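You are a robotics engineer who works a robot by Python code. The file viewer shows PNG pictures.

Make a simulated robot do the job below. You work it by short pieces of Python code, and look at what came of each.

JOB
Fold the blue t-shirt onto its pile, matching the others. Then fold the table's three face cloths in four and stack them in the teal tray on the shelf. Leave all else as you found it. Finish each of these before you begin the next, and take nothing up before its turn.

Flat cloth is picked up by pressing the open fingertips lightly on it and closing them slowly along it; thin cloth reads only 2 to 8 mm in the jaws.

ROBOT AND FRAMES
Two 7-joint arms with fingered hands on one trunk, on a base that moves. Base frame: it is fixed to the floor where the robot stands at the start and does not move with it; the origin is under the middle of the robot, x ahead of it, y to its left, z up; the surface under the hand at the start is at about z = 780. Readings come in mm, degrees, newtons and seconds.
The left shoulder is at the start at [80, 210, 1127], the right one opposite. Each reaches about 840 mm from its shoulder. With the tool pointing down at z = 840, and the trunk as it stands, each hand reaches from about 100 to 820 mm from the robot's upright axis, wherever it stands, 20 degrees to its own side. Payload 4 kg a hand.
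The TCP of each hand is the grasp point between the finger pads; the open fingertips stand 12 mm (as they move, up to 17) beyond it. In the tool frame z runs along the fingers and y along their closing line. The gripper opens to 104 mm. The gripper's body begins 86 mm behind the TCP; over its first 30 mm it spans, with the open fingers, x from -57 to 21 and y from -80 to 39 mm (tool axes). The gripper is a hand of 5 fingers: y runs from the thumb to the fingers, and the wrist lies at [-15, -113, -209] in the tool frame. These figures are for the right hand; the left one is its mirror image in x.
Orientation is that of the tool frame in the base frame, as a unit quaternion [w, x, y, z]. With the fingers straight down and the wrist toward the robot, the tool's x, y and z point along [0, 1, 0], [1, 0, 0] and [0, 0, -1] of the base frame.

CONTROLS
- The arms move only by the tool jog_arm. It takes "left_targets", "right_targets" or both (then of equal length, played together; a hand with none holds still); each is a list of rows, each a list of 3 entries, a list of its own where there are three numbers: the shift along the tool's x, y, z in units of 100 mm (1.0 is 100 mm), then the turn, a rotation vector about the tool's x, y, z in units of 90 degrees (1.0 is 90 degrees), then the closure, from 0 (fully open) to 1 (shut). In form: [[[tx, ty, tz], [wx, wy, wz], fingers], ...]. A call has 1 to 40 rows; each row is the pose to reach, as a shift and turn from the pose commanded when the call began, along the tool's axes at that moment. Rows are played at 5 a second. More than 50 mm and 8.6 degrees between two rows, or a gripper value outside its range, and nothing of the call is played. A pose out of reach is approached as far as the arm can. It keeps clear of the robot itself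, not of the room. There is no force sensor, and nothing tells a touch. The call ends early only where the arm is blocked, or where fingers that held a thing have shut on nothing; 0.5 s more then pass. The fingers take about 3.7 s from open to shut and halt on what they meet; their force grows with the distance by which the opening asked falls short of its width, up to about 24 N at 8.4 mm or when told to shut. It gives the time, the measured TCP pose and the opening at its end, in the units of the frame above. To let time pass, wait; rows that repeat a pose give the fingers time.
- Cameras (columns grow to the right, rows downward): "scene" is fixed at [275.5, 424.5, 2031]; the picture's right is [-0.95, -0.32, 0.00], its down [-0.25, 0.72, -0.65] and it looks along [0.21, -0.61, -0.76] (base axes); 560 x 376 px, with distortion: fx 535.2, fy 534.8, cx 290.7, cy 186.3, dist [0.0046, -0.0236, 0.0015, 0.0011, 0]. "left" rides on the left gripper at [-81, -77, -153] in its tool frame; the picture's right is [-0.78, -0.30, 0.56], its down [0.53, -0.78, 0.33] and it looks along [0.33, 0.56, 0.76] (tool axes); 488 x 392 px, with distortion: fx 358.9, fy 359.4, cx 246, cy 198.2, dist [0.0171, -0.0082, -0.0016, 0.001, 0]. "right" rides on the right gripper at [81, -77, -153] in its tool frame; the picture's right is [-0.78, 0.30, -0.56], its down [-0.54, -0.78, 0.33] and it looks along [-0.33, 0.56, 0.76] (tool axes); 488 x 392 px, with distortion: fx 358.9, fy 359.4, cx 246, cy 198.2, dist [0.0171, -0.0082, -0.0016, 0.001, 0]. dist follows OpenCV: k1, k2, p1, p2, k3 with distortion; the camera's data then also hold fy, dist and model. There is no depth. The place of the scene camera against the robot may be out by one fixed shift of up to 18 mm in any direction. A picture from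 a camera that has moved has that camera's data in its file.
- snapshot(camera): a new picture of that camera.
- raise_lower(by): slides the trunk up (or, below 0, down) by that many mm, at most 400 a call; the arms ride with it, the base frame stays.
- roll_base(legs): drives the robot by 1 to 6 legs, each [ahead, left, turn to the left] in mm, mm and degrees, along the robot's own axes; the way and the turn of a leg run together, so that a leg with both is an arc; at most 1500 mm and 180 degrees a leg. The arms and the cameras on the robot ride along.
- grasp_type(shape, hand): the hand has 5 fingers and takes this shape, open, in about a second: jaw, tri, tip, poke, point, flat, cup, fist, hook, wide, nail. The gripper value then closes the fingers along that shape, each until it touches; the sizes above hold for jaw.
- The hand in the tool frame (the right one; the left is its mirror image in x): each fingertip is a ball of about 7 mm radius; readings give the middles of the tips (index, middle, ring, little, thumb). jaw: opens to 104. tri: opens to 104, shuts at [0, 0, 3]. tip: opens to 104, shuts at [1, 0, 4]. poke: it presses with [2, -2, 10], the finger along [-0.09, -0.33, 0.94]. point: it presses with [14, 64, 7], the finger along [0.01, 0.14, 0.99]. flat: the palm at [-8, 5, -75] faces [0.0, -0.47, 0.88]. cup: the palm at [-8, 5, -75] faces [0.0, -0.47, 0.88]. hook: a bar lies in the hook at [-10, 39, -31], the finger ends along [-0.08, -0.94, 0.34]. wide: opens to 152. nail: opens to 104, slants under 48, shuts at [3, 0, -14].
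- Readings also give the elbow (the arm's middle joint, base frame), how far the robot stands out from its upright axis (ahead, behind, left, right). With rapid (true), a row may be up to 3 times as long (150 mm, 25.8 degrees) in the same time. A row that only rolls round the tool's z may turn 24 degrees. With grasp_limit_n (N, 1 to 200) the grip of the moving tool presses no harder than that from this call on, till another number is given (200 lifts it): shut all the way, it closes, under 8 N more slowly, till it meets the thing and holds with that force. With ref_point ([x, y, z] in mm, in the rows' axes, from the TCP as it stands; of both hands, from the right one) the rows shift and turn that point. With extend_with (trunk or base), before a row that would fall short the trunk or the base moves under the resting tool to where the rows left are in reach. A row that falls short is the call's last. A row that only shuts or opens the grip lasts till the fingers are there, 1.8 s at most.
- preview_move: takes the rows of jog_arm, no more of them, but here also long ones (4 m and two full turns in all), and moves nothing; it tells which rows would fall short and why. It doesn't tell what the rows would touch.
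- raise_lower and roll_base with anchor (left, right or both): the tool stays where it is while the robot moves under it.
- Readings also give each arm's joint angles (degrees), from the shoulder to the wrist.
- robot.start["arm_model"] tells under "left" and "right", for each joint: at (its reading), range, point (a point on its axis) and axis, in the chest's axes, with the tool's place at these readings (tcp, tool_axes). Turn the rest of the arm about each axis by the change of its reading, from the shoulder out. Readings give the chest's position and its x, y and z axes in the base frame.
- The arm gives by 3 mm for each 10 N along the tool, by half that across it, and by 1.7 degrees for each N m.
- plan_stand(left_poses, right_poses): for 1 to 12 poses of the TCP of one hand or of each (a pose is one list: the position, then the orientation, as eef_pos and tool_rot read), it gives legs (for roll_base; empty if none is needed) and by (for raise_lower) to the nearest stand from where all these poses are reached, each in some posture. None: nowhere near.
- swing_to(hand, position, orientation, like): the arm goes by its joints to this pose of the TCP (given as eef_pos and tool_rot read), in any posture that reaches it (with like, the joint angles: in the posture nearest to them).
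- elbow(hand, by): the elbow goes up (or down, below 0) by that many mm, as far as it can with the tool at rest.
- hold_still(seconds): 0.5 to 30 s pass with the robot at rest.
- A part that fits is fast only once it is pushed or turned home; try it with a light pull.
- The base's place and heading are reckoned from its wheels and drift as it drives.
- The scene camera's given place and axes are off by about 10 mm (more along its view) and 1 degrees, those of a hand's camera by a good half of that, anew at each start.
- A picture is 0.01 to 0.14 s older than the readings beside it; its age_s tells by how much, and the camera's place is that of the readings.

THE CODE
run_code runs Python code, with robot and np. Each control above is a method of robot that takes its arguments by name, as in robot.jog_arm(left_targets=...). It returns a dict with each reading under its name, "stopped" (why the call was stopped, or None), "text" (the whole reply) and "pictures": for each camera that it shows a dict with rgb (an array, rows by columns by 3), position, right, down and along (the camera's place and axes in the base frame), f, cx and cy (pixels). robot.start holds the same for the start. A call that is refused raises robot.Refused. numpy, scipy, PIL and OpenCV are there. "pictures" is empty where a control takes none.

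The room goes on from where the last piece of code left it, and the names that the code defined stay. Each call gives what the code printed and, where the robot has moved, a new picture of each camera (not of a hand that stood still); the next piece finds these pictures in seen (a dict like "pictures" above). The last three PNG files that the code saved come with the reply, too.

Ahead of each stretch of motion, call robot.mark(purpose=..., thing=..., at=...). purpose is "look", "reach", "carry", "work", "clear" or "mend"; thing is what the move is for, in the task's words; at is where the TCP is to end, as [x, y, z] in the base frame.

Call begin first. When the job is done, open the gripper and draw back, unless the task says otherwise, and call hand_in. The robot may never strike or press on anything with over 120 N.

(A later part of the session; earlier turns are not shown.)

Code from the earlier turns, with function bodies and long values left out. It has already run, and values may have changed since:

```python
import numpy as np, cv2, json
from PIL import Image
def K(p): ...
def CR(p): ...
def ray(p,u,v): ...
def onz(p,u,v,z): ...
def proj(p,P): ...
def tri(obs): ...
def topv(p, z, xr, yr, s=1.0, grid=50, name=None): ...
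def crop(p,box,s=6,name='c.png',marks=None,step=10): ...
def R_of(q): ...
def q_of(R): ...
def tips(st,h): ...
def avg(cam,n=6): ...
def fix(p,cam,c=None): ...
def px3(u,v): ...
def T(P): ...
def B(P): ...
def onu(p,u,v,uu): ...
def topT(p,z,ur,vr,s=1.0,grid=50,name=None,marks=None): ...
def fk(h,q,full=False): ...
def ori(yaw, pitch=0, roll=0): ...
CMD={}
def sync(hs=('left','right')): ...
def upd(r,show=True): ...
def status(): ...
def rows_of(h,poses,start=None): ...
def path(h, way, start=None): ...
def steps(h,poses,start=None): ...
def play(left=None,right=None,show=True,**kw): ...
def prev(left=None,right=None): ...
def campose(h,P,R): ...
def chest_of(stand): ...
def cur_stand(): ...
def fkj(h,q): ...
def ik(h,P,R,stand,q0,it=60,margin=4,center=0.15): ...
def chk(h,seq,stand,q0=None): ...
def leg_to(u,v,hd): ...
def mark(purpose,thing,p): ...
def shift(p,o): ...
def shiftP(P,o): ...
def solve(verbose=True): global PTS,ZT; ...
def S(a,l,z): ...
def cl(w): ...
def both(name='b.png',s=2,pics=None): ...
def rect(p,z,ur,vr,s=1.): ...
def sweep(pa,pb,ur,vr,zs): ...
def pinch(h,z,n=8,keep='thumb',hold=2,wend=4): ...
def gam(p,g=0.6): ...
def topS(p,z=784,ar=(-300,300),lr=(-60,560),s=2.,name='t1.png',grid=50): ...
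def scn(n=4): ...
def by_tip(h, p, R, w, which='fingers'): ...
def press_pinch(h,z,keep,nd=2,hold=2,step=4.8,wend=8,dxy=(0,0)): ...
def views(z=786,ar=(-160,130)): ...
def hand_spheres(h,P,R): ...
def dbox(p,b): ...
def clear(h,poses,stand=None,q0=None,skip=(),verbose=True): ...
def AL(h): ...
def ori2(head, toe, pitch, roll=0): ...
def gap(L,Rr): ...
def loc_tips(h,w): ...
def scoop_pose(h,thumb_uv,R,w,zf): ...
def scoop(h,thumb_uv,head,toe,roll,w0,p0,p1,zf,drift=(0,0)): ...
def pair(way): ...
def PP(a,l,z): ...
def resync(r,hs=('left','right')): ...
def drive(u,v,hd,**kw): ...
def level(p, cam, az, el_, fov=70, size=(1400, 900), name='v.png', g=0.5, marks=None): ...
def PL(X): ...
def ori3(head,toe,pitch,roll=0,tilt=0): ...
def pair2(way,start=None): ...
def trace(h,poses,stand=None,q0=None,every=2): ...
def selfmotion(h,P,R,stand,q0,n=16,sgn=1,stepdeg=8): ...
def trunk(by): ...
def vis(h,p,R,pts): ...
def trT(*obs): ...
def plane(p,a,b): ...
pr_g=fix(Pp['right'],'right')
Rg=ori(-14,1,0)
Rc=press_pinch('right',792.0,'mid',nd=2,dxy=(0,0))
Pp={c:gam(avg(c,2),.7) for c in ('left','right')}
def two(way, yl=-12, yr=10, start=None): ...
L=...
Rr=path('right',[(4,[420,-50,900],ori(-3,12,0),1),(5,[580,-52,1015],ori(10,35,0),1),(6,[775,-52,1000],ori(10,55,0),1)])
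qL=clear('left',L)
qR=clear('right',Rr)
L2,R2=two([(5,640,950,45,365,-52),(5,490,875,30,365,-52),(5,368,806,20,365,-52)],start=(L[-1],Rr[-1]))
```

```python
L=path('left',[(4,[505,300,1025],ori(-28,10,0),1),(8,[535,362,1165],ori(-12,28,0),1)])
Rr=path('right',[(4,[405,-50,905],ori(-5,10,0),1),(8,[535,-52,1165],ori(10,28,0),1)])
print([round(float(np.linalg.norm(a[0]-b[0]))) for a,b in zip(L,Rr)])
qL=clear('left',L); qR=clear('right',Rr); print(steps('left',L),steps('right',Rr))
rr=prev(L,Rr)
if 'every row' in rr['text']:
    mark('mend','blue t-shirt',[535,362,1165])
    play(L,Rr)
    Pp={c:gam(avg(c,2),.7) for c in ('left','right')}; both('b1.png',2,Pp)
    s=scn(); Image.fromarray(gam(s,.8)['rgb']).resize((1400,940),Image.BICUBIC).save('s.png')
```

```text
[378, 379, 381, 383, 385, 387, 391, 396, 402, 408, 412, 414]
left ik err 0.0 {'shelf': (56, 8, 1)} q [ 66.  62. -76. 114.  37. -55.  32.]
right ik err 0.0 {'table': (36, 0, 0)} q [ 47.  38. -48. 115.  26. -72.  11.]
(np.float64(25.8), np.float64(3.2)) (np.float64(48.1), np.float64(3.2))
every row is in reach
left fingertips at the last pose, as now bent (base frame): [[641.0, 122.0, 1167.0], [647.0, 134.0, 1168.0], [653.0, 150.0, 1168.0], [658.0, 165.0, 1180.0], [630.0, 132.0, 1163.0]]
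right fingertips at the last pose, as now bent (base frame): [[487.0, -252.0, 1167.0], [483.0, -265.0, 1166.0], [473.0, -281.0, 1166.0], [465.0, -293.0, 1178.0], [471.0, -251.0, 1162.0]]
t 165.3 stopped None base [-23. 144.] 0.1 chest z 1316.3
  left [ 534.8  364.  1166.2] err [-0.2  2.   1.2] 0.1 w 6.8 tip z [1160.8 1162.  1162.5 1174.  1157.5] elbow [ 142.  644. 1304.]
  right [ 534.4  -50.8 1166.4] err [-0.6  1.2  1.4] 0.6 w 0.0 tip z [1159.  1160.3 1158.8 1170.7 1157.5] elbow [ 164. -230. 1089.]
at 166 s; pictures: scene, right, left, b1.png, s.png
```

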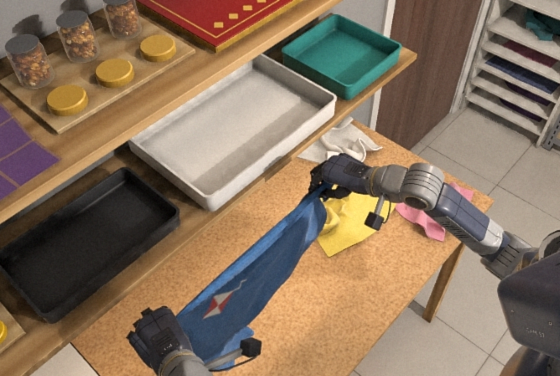

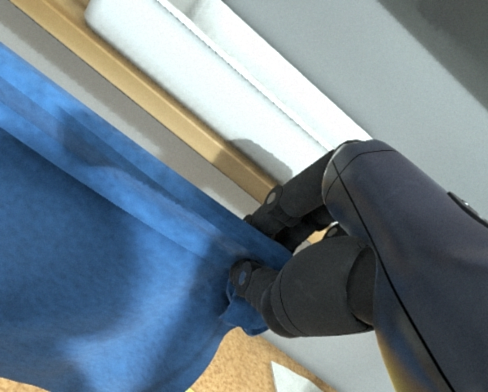

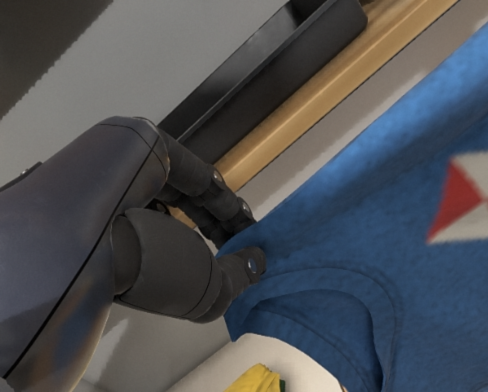

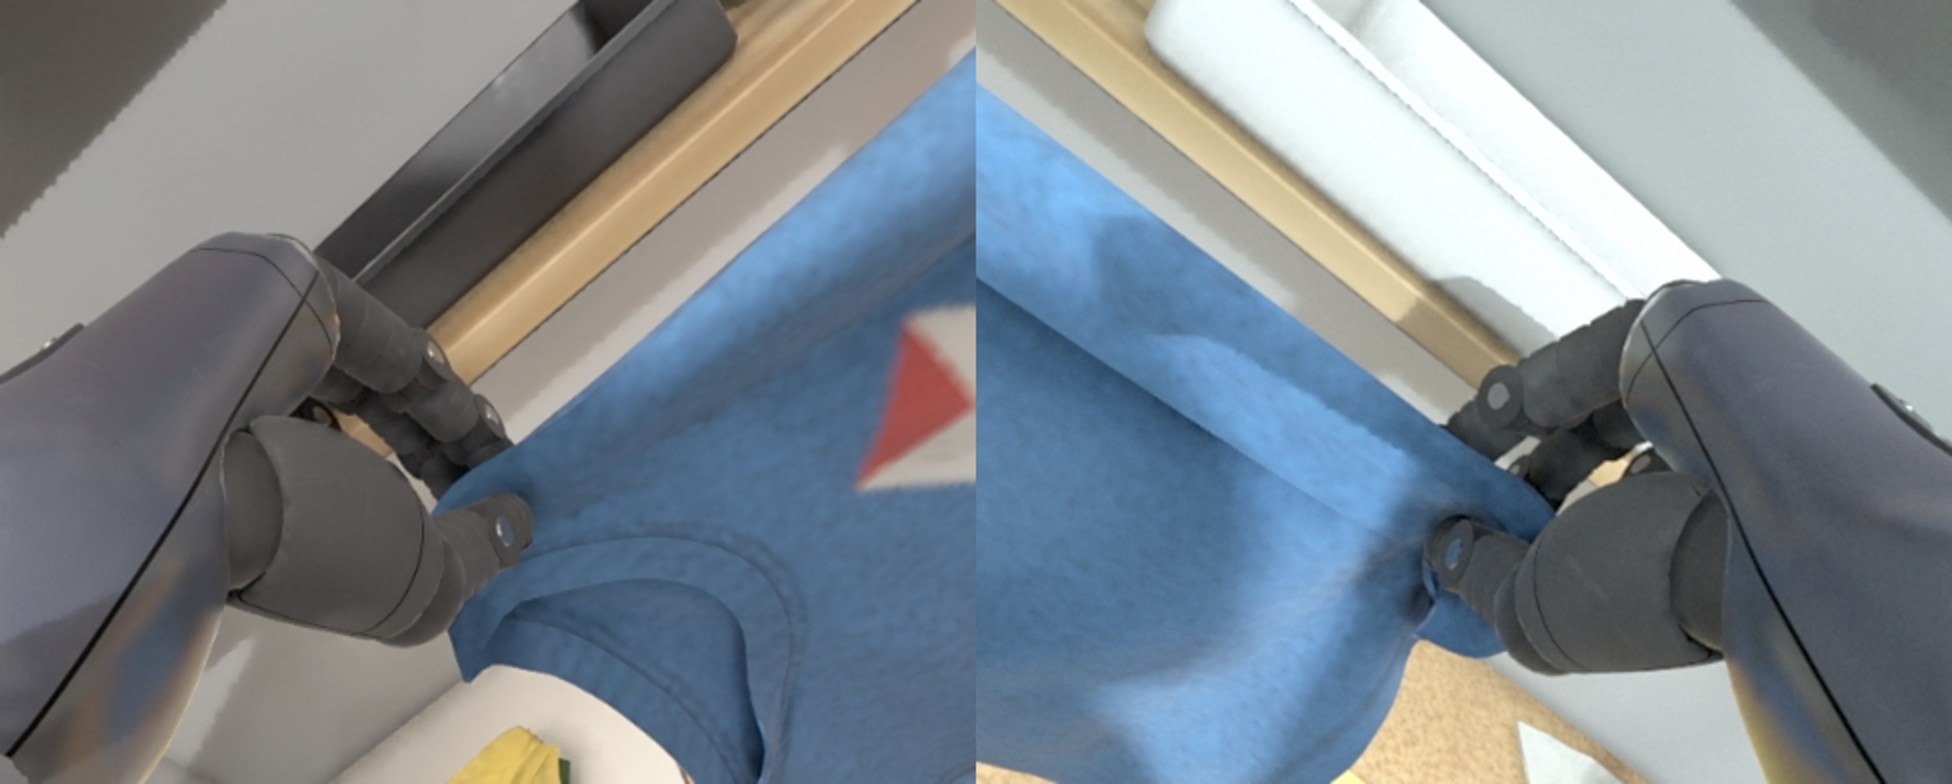

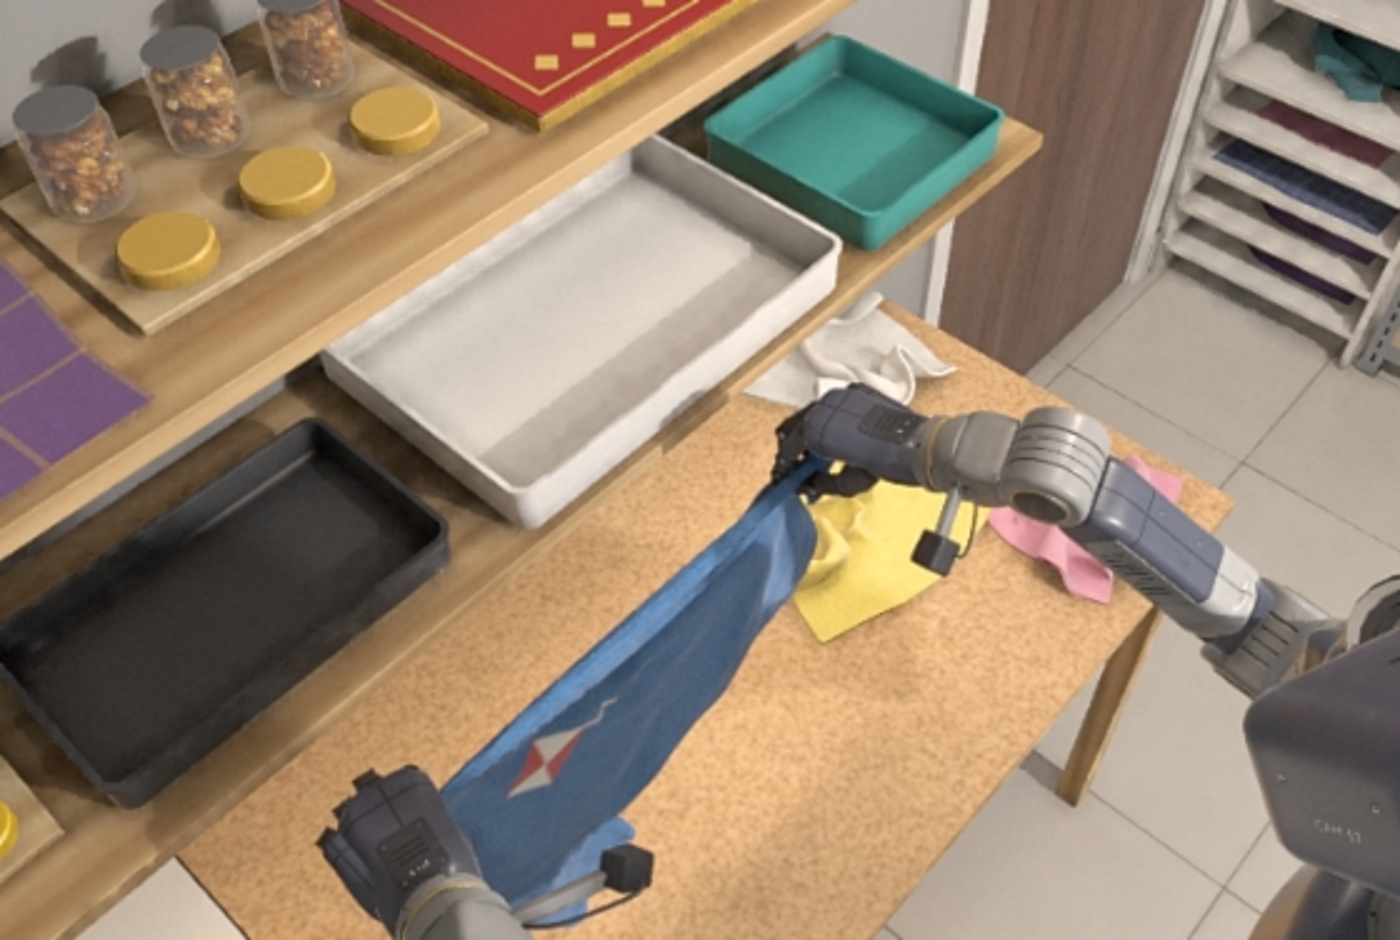

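```python
mark('mend','blue t-shirt',[370,362,806])
trunk(-152)
L,Rr=two([(3,600,1012,38,362,-52),(5,775,998,52,362,-52),(6,630,945,42,362,-52),(5,490,872,30,362,-52),(5,372,806,20,362,-52)])
clear('left',L); clear('right',Rr); print(steps('left',L),steps('right',Rr))
rr=prev(L,Rr)
if 'every row' in rr['text']:
    play(L[:8],Rr[:8])
    s=scn(2); Image.fromarray(gam(s,.8)['rgb']).resize((1400,940),Image.BICUBIC).save('s0.png')
    play(L[8:],Rr[8:])
    Pp={c:gam(avg(c,2),.7) for c in ('left','right')}; both('b1.png',2,Pp)
    s=scn(); topT(gam(s,.8),786,(310,800),(-170,470),2,name='t.png')
```

```text
t 168.3 stopped None base [-23. 144.] 0.1 chest z 1164.7
  left [ 534.3  363.3 1015.5] err [-0.2  2.   1.2] 0.2 w 6.8 tip z [1010.1 1011.3 1011.9 1023.4 1006.8] elbow [ 142.  644. 1153.]
  right [ 534.7  -50.3 1014.4] err [-0.6  1.2  1.4] 0.6 w 0.0 tip z [1007.2 1008.2 1006.8 1018.7 1006.1] elbow [ 164. -230.  937.]
left ik err 0.3 {'shelf': (26, 4, 4), 'table': (38, 23, 7)} q [  92.   69. -140.  123.  -24.  -36.   85.]
right ik err 0.0 {'shelf': (26, 4, 4), 'table': (38, 23, 7)} q [ 51. -30. -23. 124.  31. -55. -54.]
(np.float64(45.6), np.float64(3.3)) (np.float64(45.6), np.float64(3.3))
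every row is in reach
left fingertips at the last pose, as now bent (base frame): [[490.0, 184.0, 805.0], [497.0, 197.0, 807.0], [503.0, 213.0, 808.0], [510.0, 227.0, 820.0], [480.0, 196.0, 804.0]]
right fingertips at the last pose, as now bent (base frame): [[338.0, -186.0, 803.0], [330.0, -203.0, 804.0], [319.0, -217.0, 804.0], [314.0, -231.0, 817.0], [324.0, -189.0, 803.0]]
t 170.5 stopped None base [-23. 144.] 0.1 chest z 1164.1
  left [774.5 364.2 996.6] err [-0.5  2.2 -1.4] 0.4 w 6.6 tip z [ 995.7  996.   994.9 1003.5  987.9] elbow [ 261.  527. 1021.]
  right [ 774.9  -50.6 1001.6] err [-0.1  1.4  3.6] 0.3 w 0.0 tip z [ 999.5  998.8  994.5 1003.7  993.3] elbow [ 260. -186.  977.]
t 174.7 stopped None base [-23. 144.] 0.1 chest z 1163.9
  left [372.5 364.9 806.8] err [0.5 2.9 0.8] 0.3 w 6.6 tip z [799.8 801.3 802.4 814.4 798.1] elbow [ -17.  613. 1029.]
  right [373.1 -50.4 805. ] err [ 1.1  1.6 -1. ] 0.5 w 0.0 tip z [796.  797.7 797.5 810.  797.2] elbow [-18. 111. 932.]
at 175 s; pictures: scene, right, left, s0.png, b1.png, t.png
```

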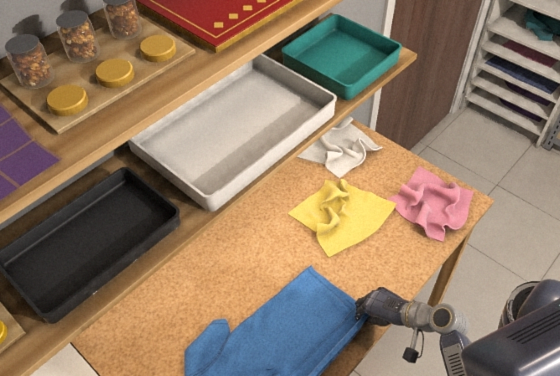

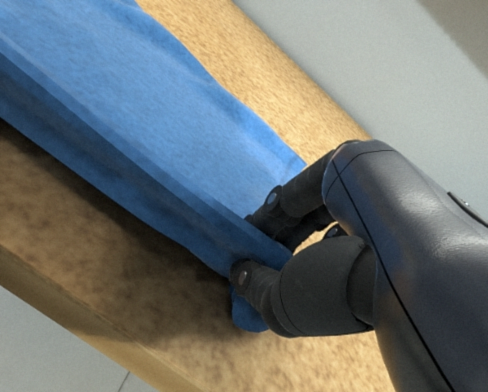

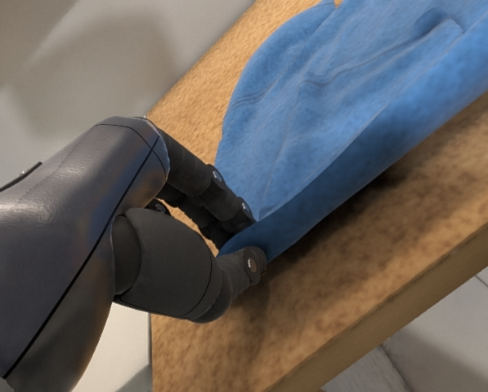

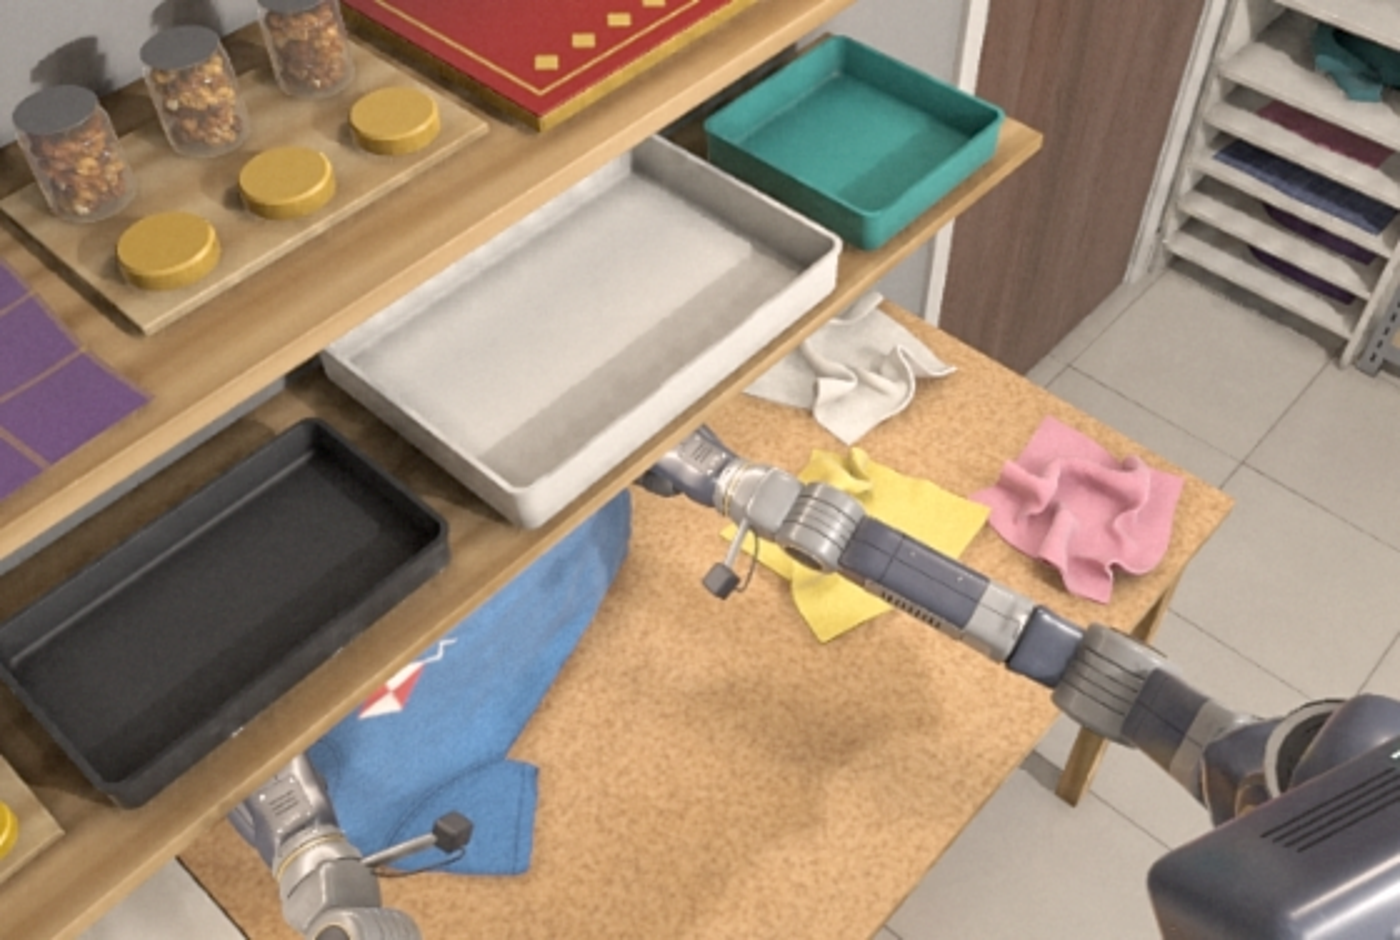

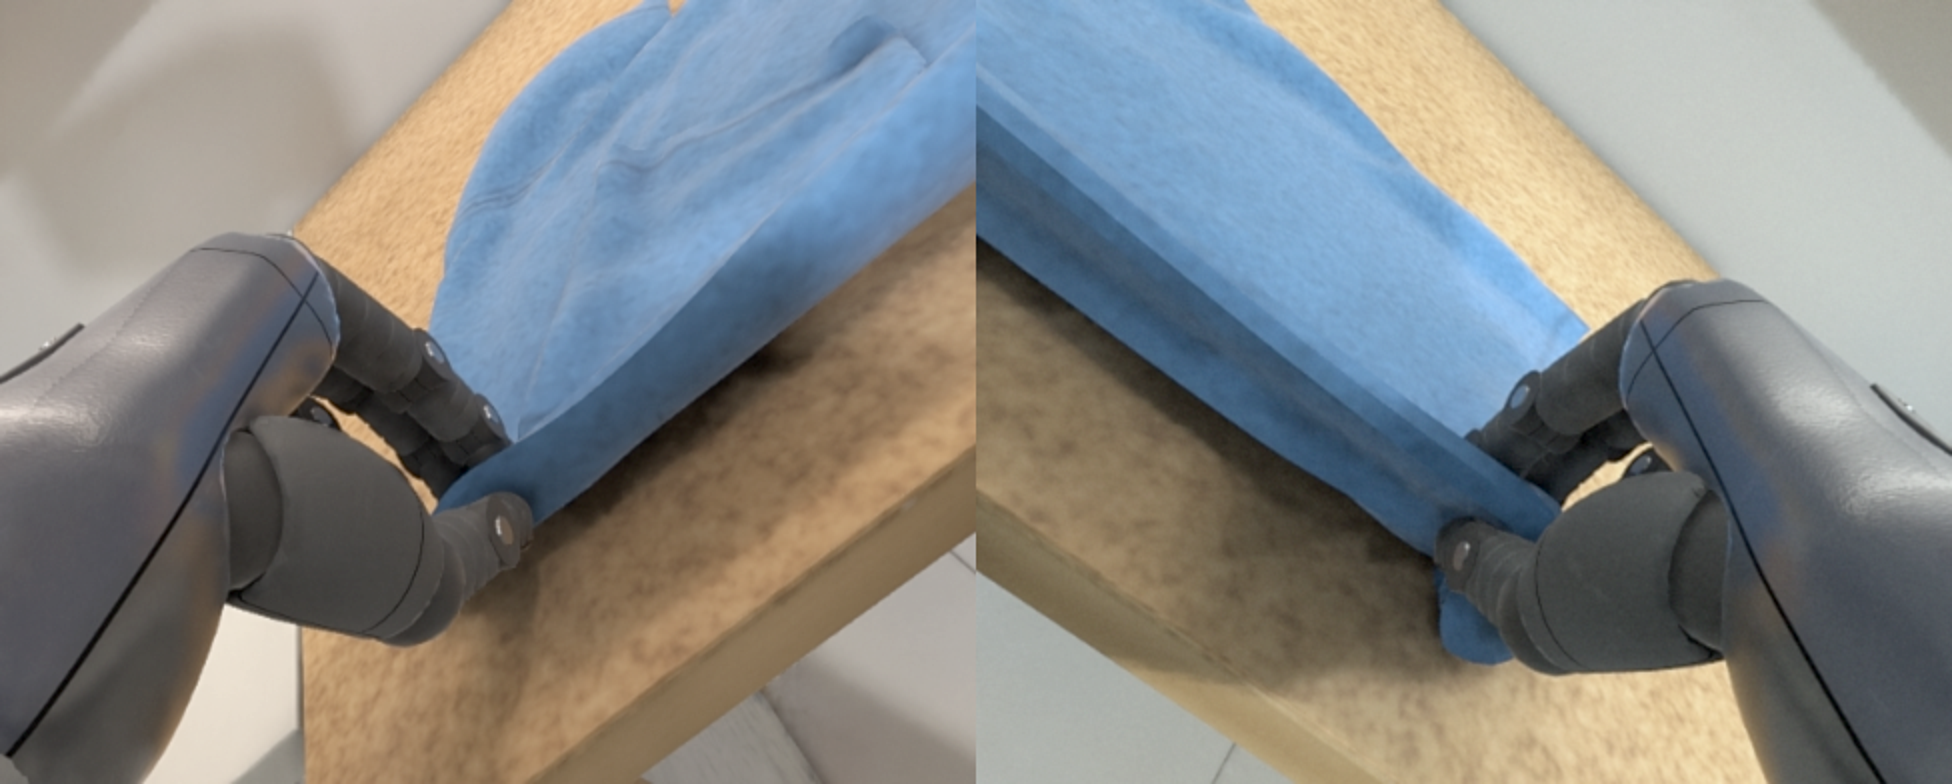

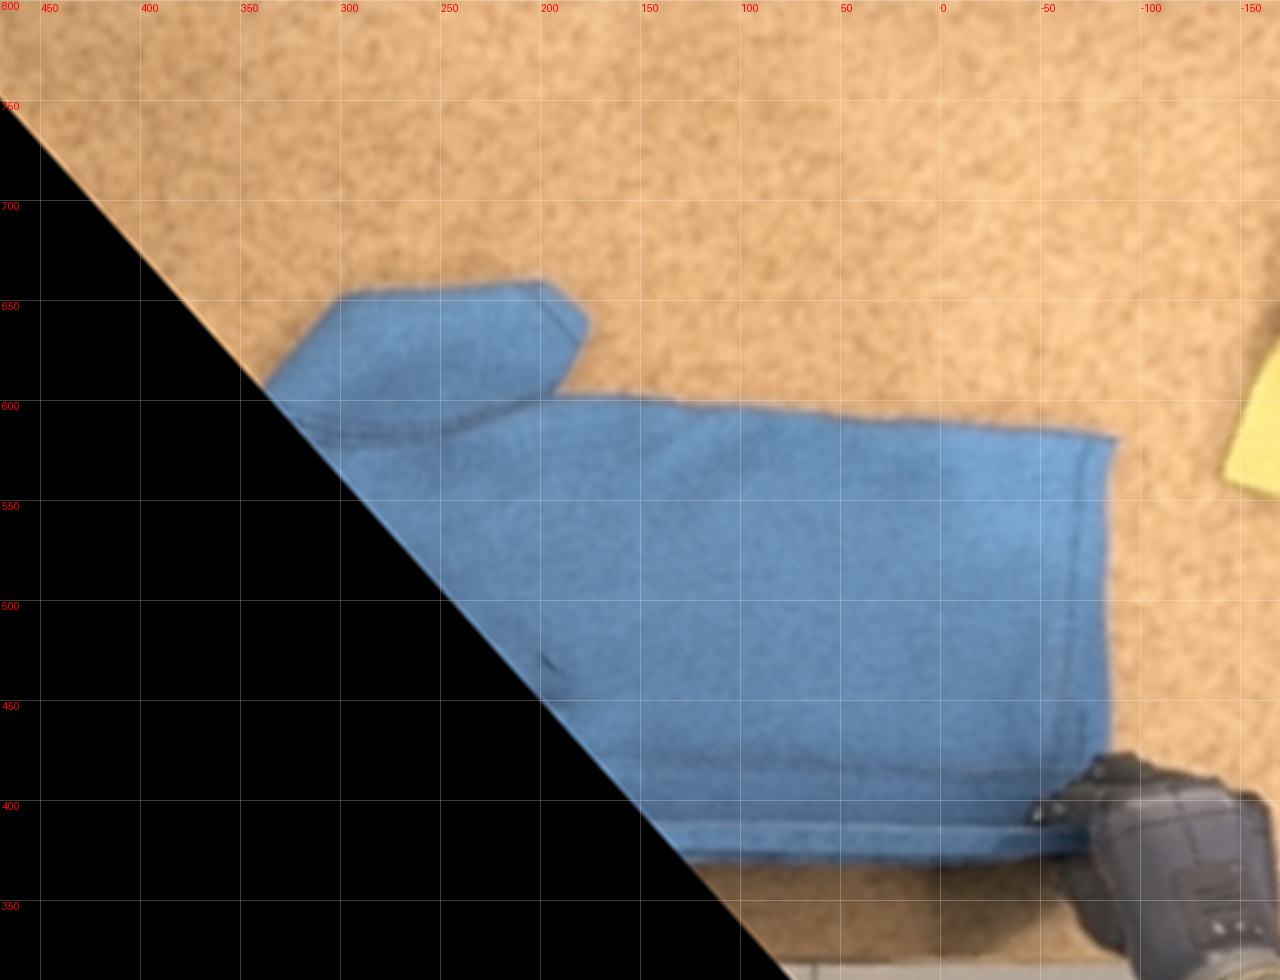

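```python
def rel(h,v,yaw):
    R=ori(yaw,20,0)
    return [(4,[370,v,803],R,cl(30)),(2,[338,v,801],R,cl(30)),(2,[300,v,801],R,cl(30)),(3,[300,v,850],ori(yaw,12,0),cl(40))]
L=path('left',rel('left',362,-12)+[(8,[470,345,920],ori(-10,-8,0),cl(56))])
Rr=path('right',rel('right',-52,10)+[(8,[470,-60,910],ori(10,-8,0),cl(56))])
clear('left',L); clear('right',Rr); print(steps('left',L),steps('right',Rr))
rr=prev(L,Rr)
```

```text
left ik err 116.2 {'table': (35, 3, 7)} q [ 55.  84. -91. 105.  65. -69.  43.]
right ik err 0.2 {'table': (35, 3, 7)} q [ 50.  51. -62. 105.  42. -94.  21.]
(np.float64(33.2), np.float64(2.7)) (np.float64(32.6), np.float64(2.7))
left hand would fall short: row 7, 8, 9 (row 7: joint 1, 3 at its end (1 is at the shoulder); short by 20.0 mm and 0.0 degrees; another posture of the arm reaches the last pose; with extend_with the robot looks for a place from which the rows are in reach)
left fingertips at the last pose, as now bent (base frame): [[574.0, 131.0, 914.0], [581.0, 144.0, 916.0], [586.0, 160.0, 918.0], [598.0, 171.0, 930.0], [564.0, 142.0, 920.0]]
right fingertips at the last pose, as now bent (base frame): [[422.0, -231.0, 902.0], [416.0, -248.0, 904.0], [406.0, -262.0, 908.0], [406.0, -278.0, 921.0], [410.0, -235.0, 909.0]]
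at 175 s; pictures: scene
```

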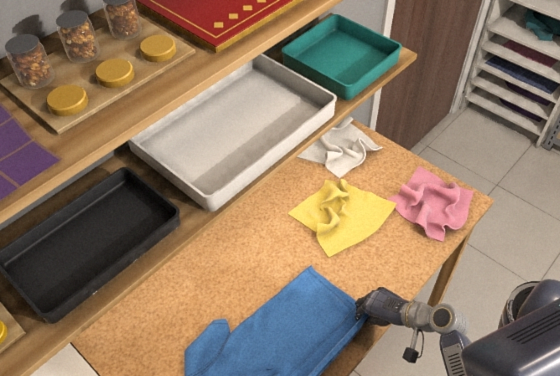

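```python
def rel(h,v,yaw,y2):
    return [(4,[370,v,803],ori(yaw,20,0),cl(30)),(2,[338,v,804],ori((yaw+y2)/2,10,0),cl(30)),(2,[302,v,807],ori(y2,0,0),cl(30)),(3,[302,v,855],ori(y2,-4,0),cl(40))]
L=path('left',rel('left',360,-12,-22)+[(8,[470,345,920],ori(-15,-8,0),cl(56))])
Rr=path('right',rel('right',-52,10,14)+[(8,[470,-60,910],ori(10,-8,0),cl(56))])
clear('left',L); clear('right',Rr); print(steps('left',L),steps('right',Rr))
rr=prev(L,Rr)
if 'every row' in rr['text']:
    mark('clear','blue t-shirt',[470,345,920])
    play(L,Rr)
    Pp={c:gam(avg(c,3),.7) for c in ('left','right')}
    topT(fix(Pp['left'],'left'),786,(290,700),(0,470),3,name='t1.png'); topT(fix(Pp['right'],'right'),786,(290,700),(-150,320),3,name='t2.png')
    s=scn(); topT(gam(s,.8),786,(290,750),(-170,470),2,name='t.png')
```

```text
left ik err 0.3 {'table': (35, 3, 7)} q [ 56.  81. -88. 104.  66. -70.  35.]
right ik err 0.3 {'table': (35, 3, 7)} q [ 56.  65. -77. 105.  53. -83.  31.]
(np.float64(32.5), np.float64(5.6)) (np.float64(32.0), np.float64(5.1))
every row is in reach
left fingertips at the last pose, as now bent (base frame): [[573.0, 131.0, 914.0], [581.0, 143.0, 916.0], [588.0, 158.0, 918.0], [601.0, 169.0, 930.0], [564.0, 143.0, 920.0]]
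right fingertips at the last pose, as now bent (base frame): [[422.0, -231.0, 902.0], [416.0, -248.0, 904.0], [406.0, -262.0, 908.0], [406.0, -278.0, 921.0], [410.0, -235.0, 909.0]]
t 180.7 stopped None base [-23. 144.] 0.1 chest z 1162.6
  left [470.  346.5 918.6] err [-0.   1.5 -1.4] 0.3 w 54.1 tip z [902.6 902.6 906.3 918.1 914.1] elbow [ 209.  611. 1216.]
  right [469.9 -60.5 909.2] err [-0.1 -0.5 -0.8] 0.6 w 54.4 tip z [894.1 893.6 896.6 908.8 903.4] elbow [ 192. -215.  939.]
at 181 s; pictures: scene, right, left, t1.png, t2.png, t.png
```

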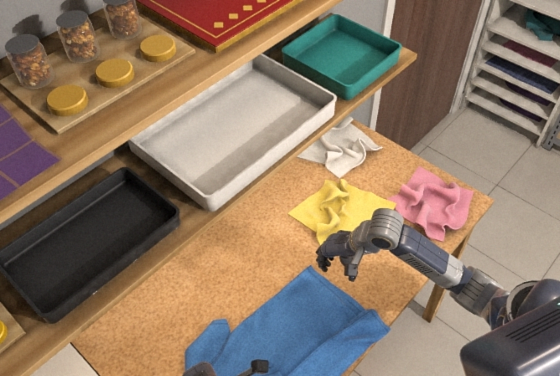

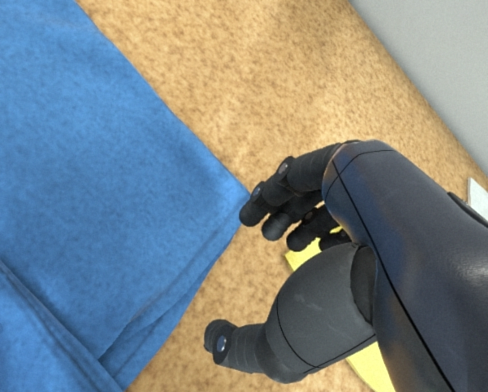

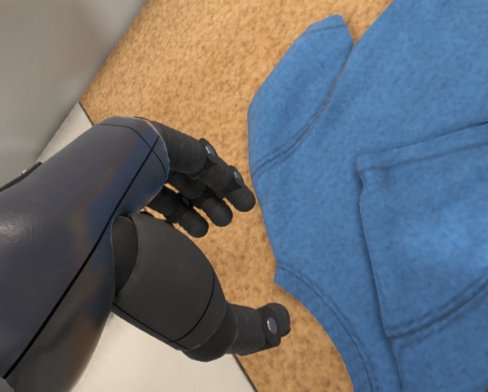

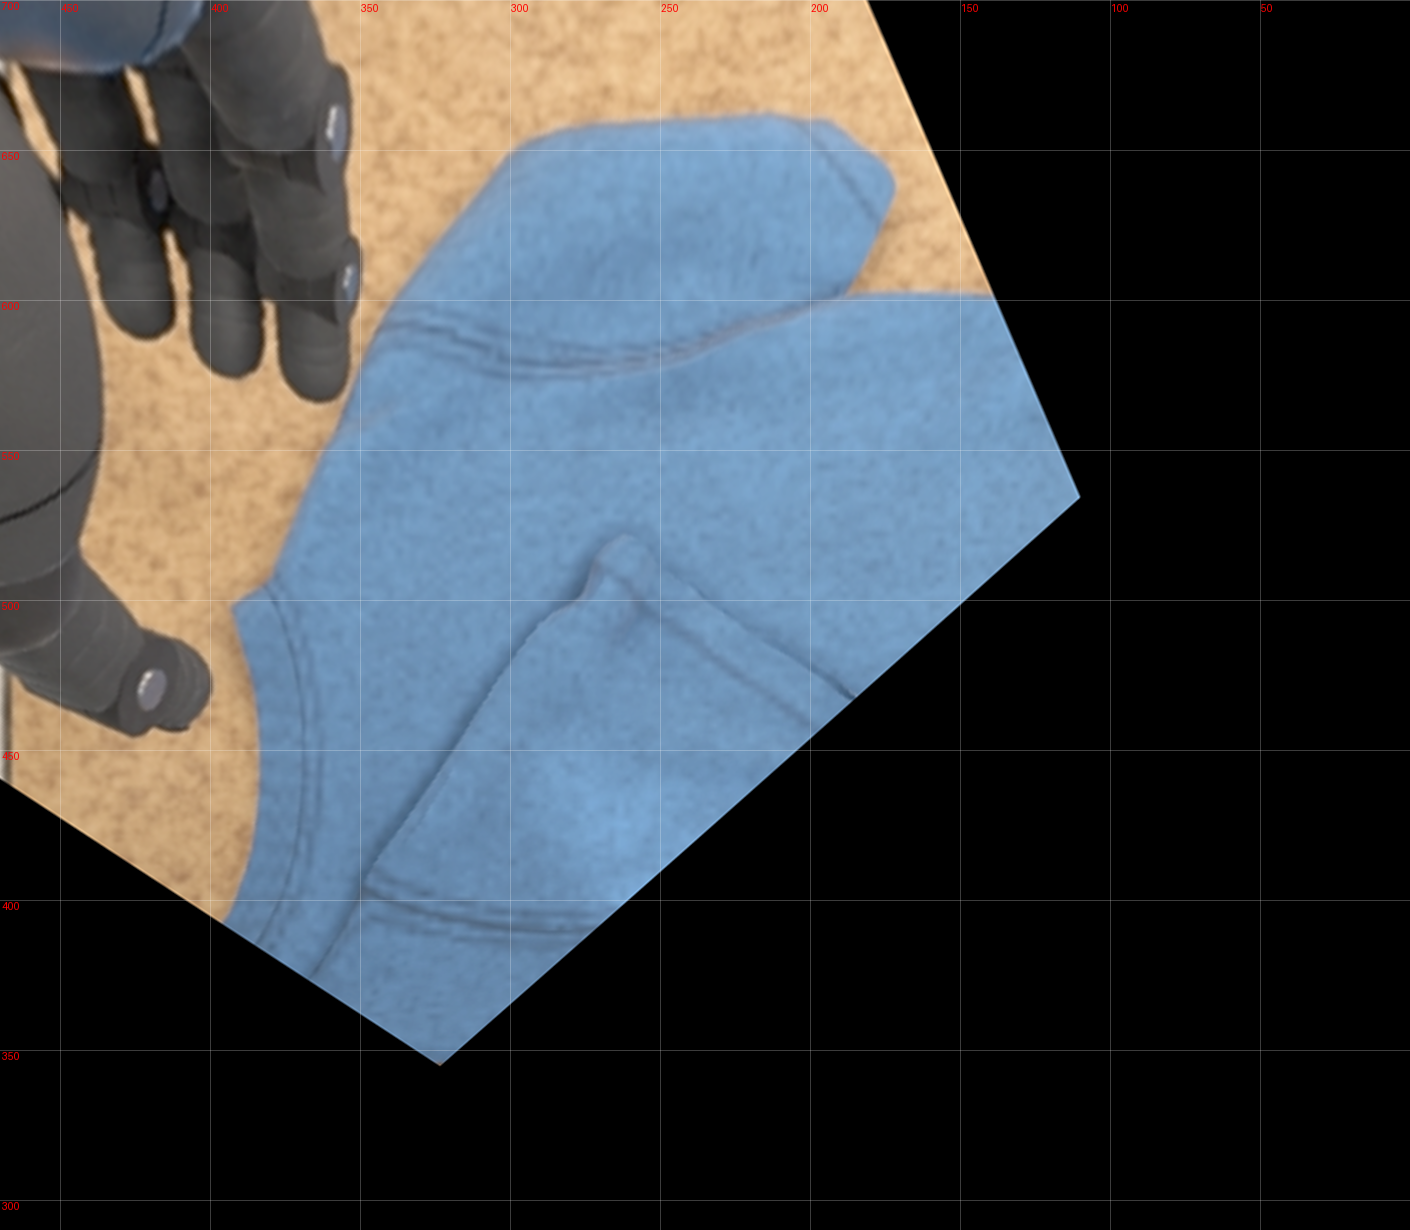

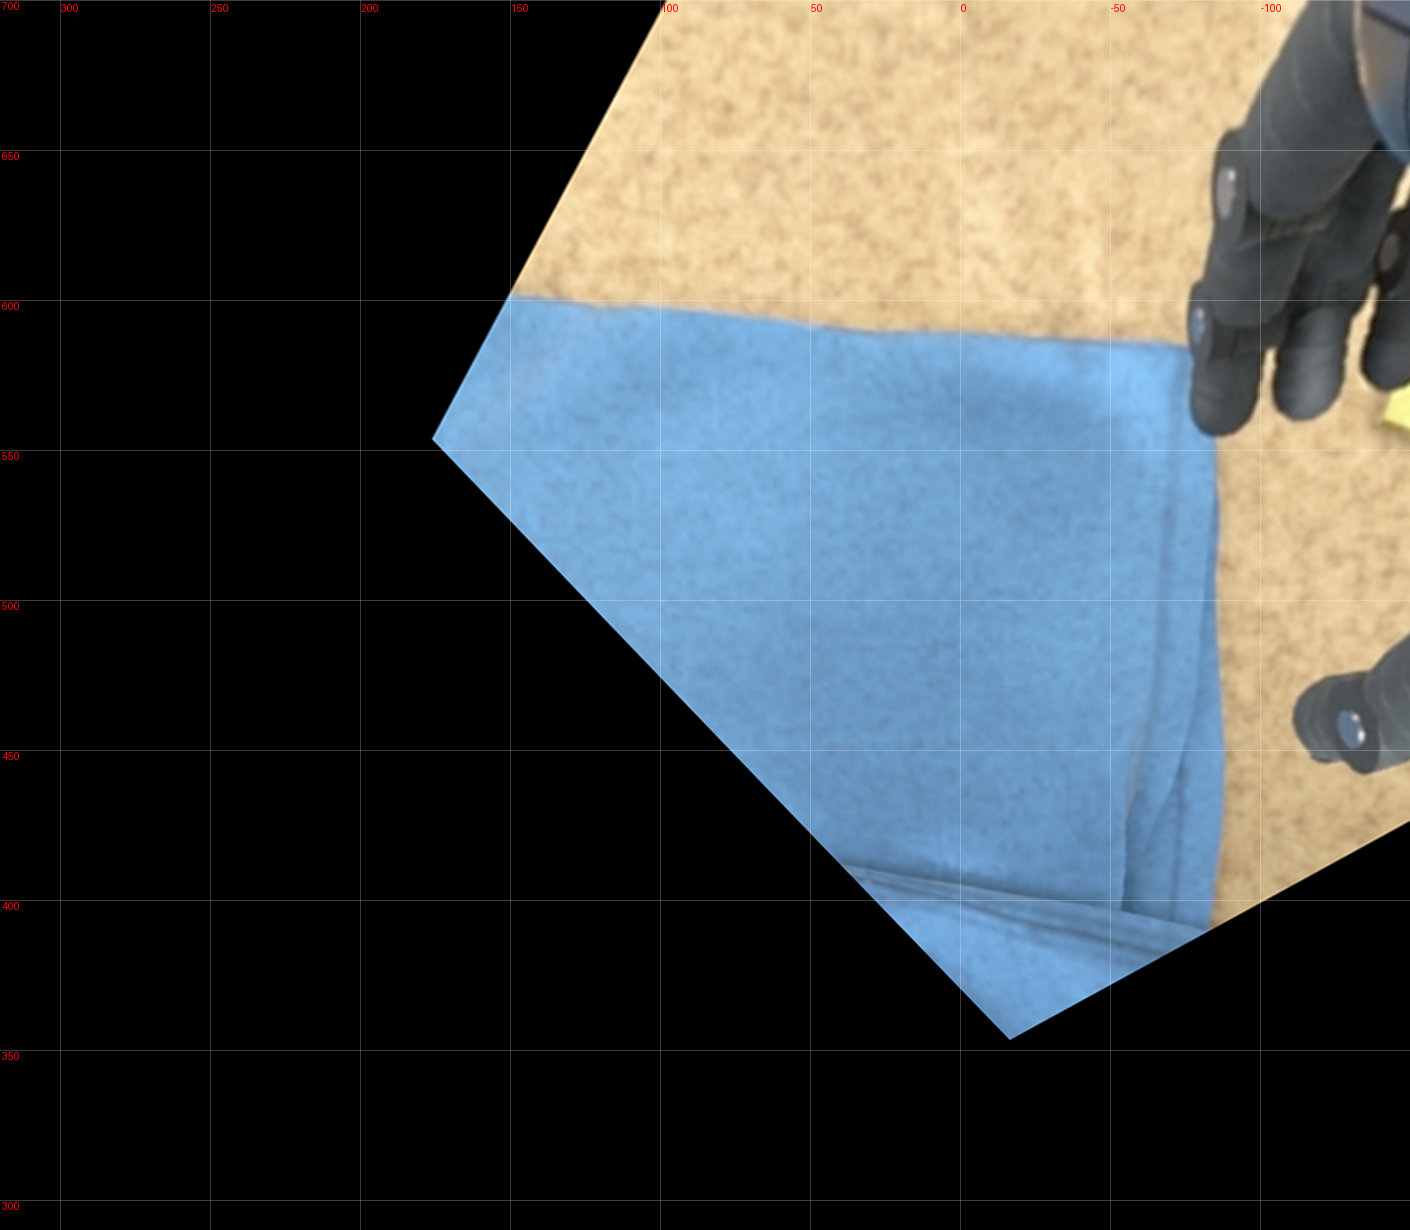

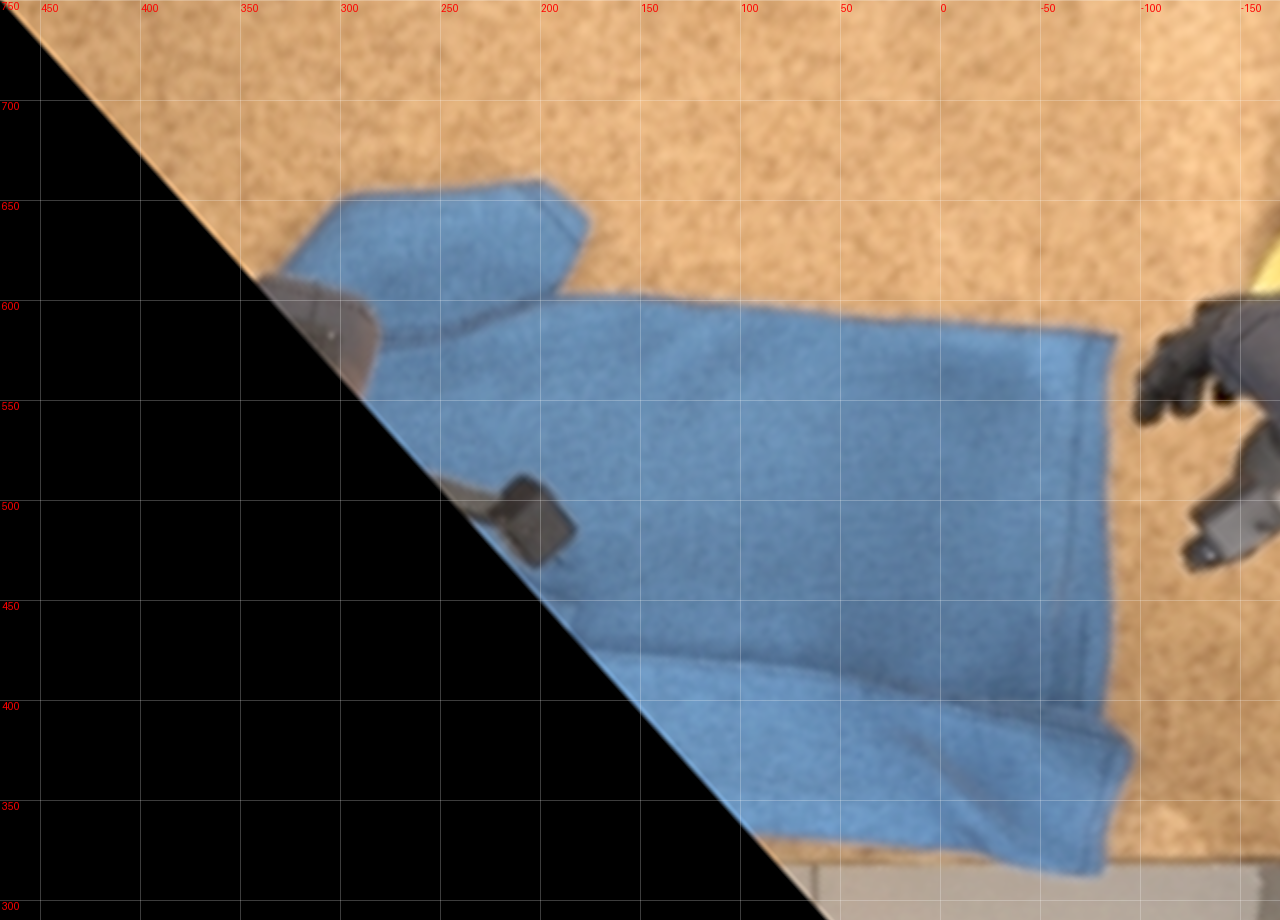

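```python
sv=dict(CMD); 
dL,cL=scoop('left',[617,270],-4,-4,0,50,-5,-13,778.8)
dR,cR=scoop('right',[545,-52],-4,4,0,50,-3,-11,778.8)
def redo(h,d,n=7):
    P,R,g=d[-1]; p=T(P)
    return path(h,[(n,p+[0,0,25],R,g),(3,p,R,g)])
dL=redo('left',dL); dR=redo('right',dR)
print(steps('left',dL),steps('right',dR)); clear('left',dL+cL); clear('right',dR+cR); rr=prev(dL+cL,dR+cR)
```

```text
left start [648.8 265.5 792.6] thumb z 785.4
left end [630.2 268.2 792.8] thumb z 785.8
right start [577.1 -52.  791.5] thumb z 783.2
right end [558.3 -52.  792.3] thumb z 784.9
(np.float64(45.9), np.float64(1.1)) (np.float64(28.8), np.float64(1.6))
left ik err 0.0 {'table': (10, 21, 0)} q [ 16.  65. -70.  47.  50. -64.  22.]
right ik err 0.2 {'table': (11, 17, 0)} q [ 39.  54. -73.  75.  39. -71.  31.]
every row is in reach
left fingertips at the last pose, as now bent (base frame): [[710.0, -13.0, 780.0], [720.0, 1.0, 779.0], [729.0, 16.0, 783.0], [742.0, 26.0, 794.0], [656.0, 26.0, 796.0]]
right fingertips at the last pose, as now bent (base frame): [[529.0, -268.0, 782.0], [523.0, -284.0, 781.0], [517.0, -300.0, 784.0], [517.0, -315.0, 796.0], [464.0, -248.0, 796.0]]
at 181 s; pictures: scene
```

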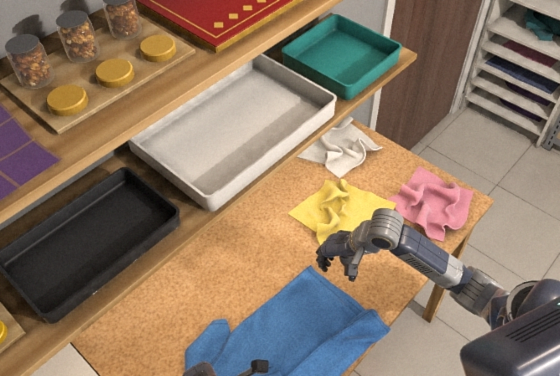

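```python
dL,cL=scoop('left',[617,270],-4,-4,0,50,-3.5,-9,778.8)
dR,cR=scoop('right',[545,-52],-4,4,0,50,-1.3,-4,778.8)
dL=redo('left',dL); dR=redo('right',dR)
mark('reach','blue t-shirt',T(cL[-1][0]))
play(dL,dR)
Pa={c:gam(avg(c,1),.7) for c in ('left','right')}; both('b0.png',2,Pa)
play(cL,cR)
Pp={c:gam(avg(c,2),.7) for c in ('left','right')}; both('b1.png',2,Pp)
```

```text
left start [648.8 265.5 791.8] thumb z 783.7
left end [630.2 268.2 791.9] thumb z 784.0
right start [577.1 -52.  790.5] thumb z 781.3
right end [558.2 -52.  790.7] thumb z 781.7
t 183.1 stopped None base [-23. 144.] 0.1 chest z 1165.5
  left [649.5 267.4 793.6] err [0.7 1.9 1.8] 0.4 w 49.5 tip z [781.1 781.  784.6 796.1 786.1] elbow [ 330.  476. 1113.]
  right [577.6 -52.6 792.5] err [ 0.5 -0.6  2. ] 0.6 w 49.9 tip z [781.4 781.5 783.9 797.  782.6] elbow [ 198. -182.  927.]
t 186.4 stopped None base [-23. 144.] 0.1 chest z 1165.4
  left [631.4 269.3 793.8] err [1.2 1.2 1.9] 0.4 w 8.7 tip z [780.2 783.6 785.2 797.5 788.1] elbow [ 330.  476. 1114.]
  right [558.3 -51.2 792.5] err [0.1 0.8 1.8] 0.8 w 5.2 tip z [781.2 781.5 785.3 796.7 785.6] elbow [ 190. -182.  923.]
at 186 s; pictures: scene, right, left, b0.png, b1.png
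```

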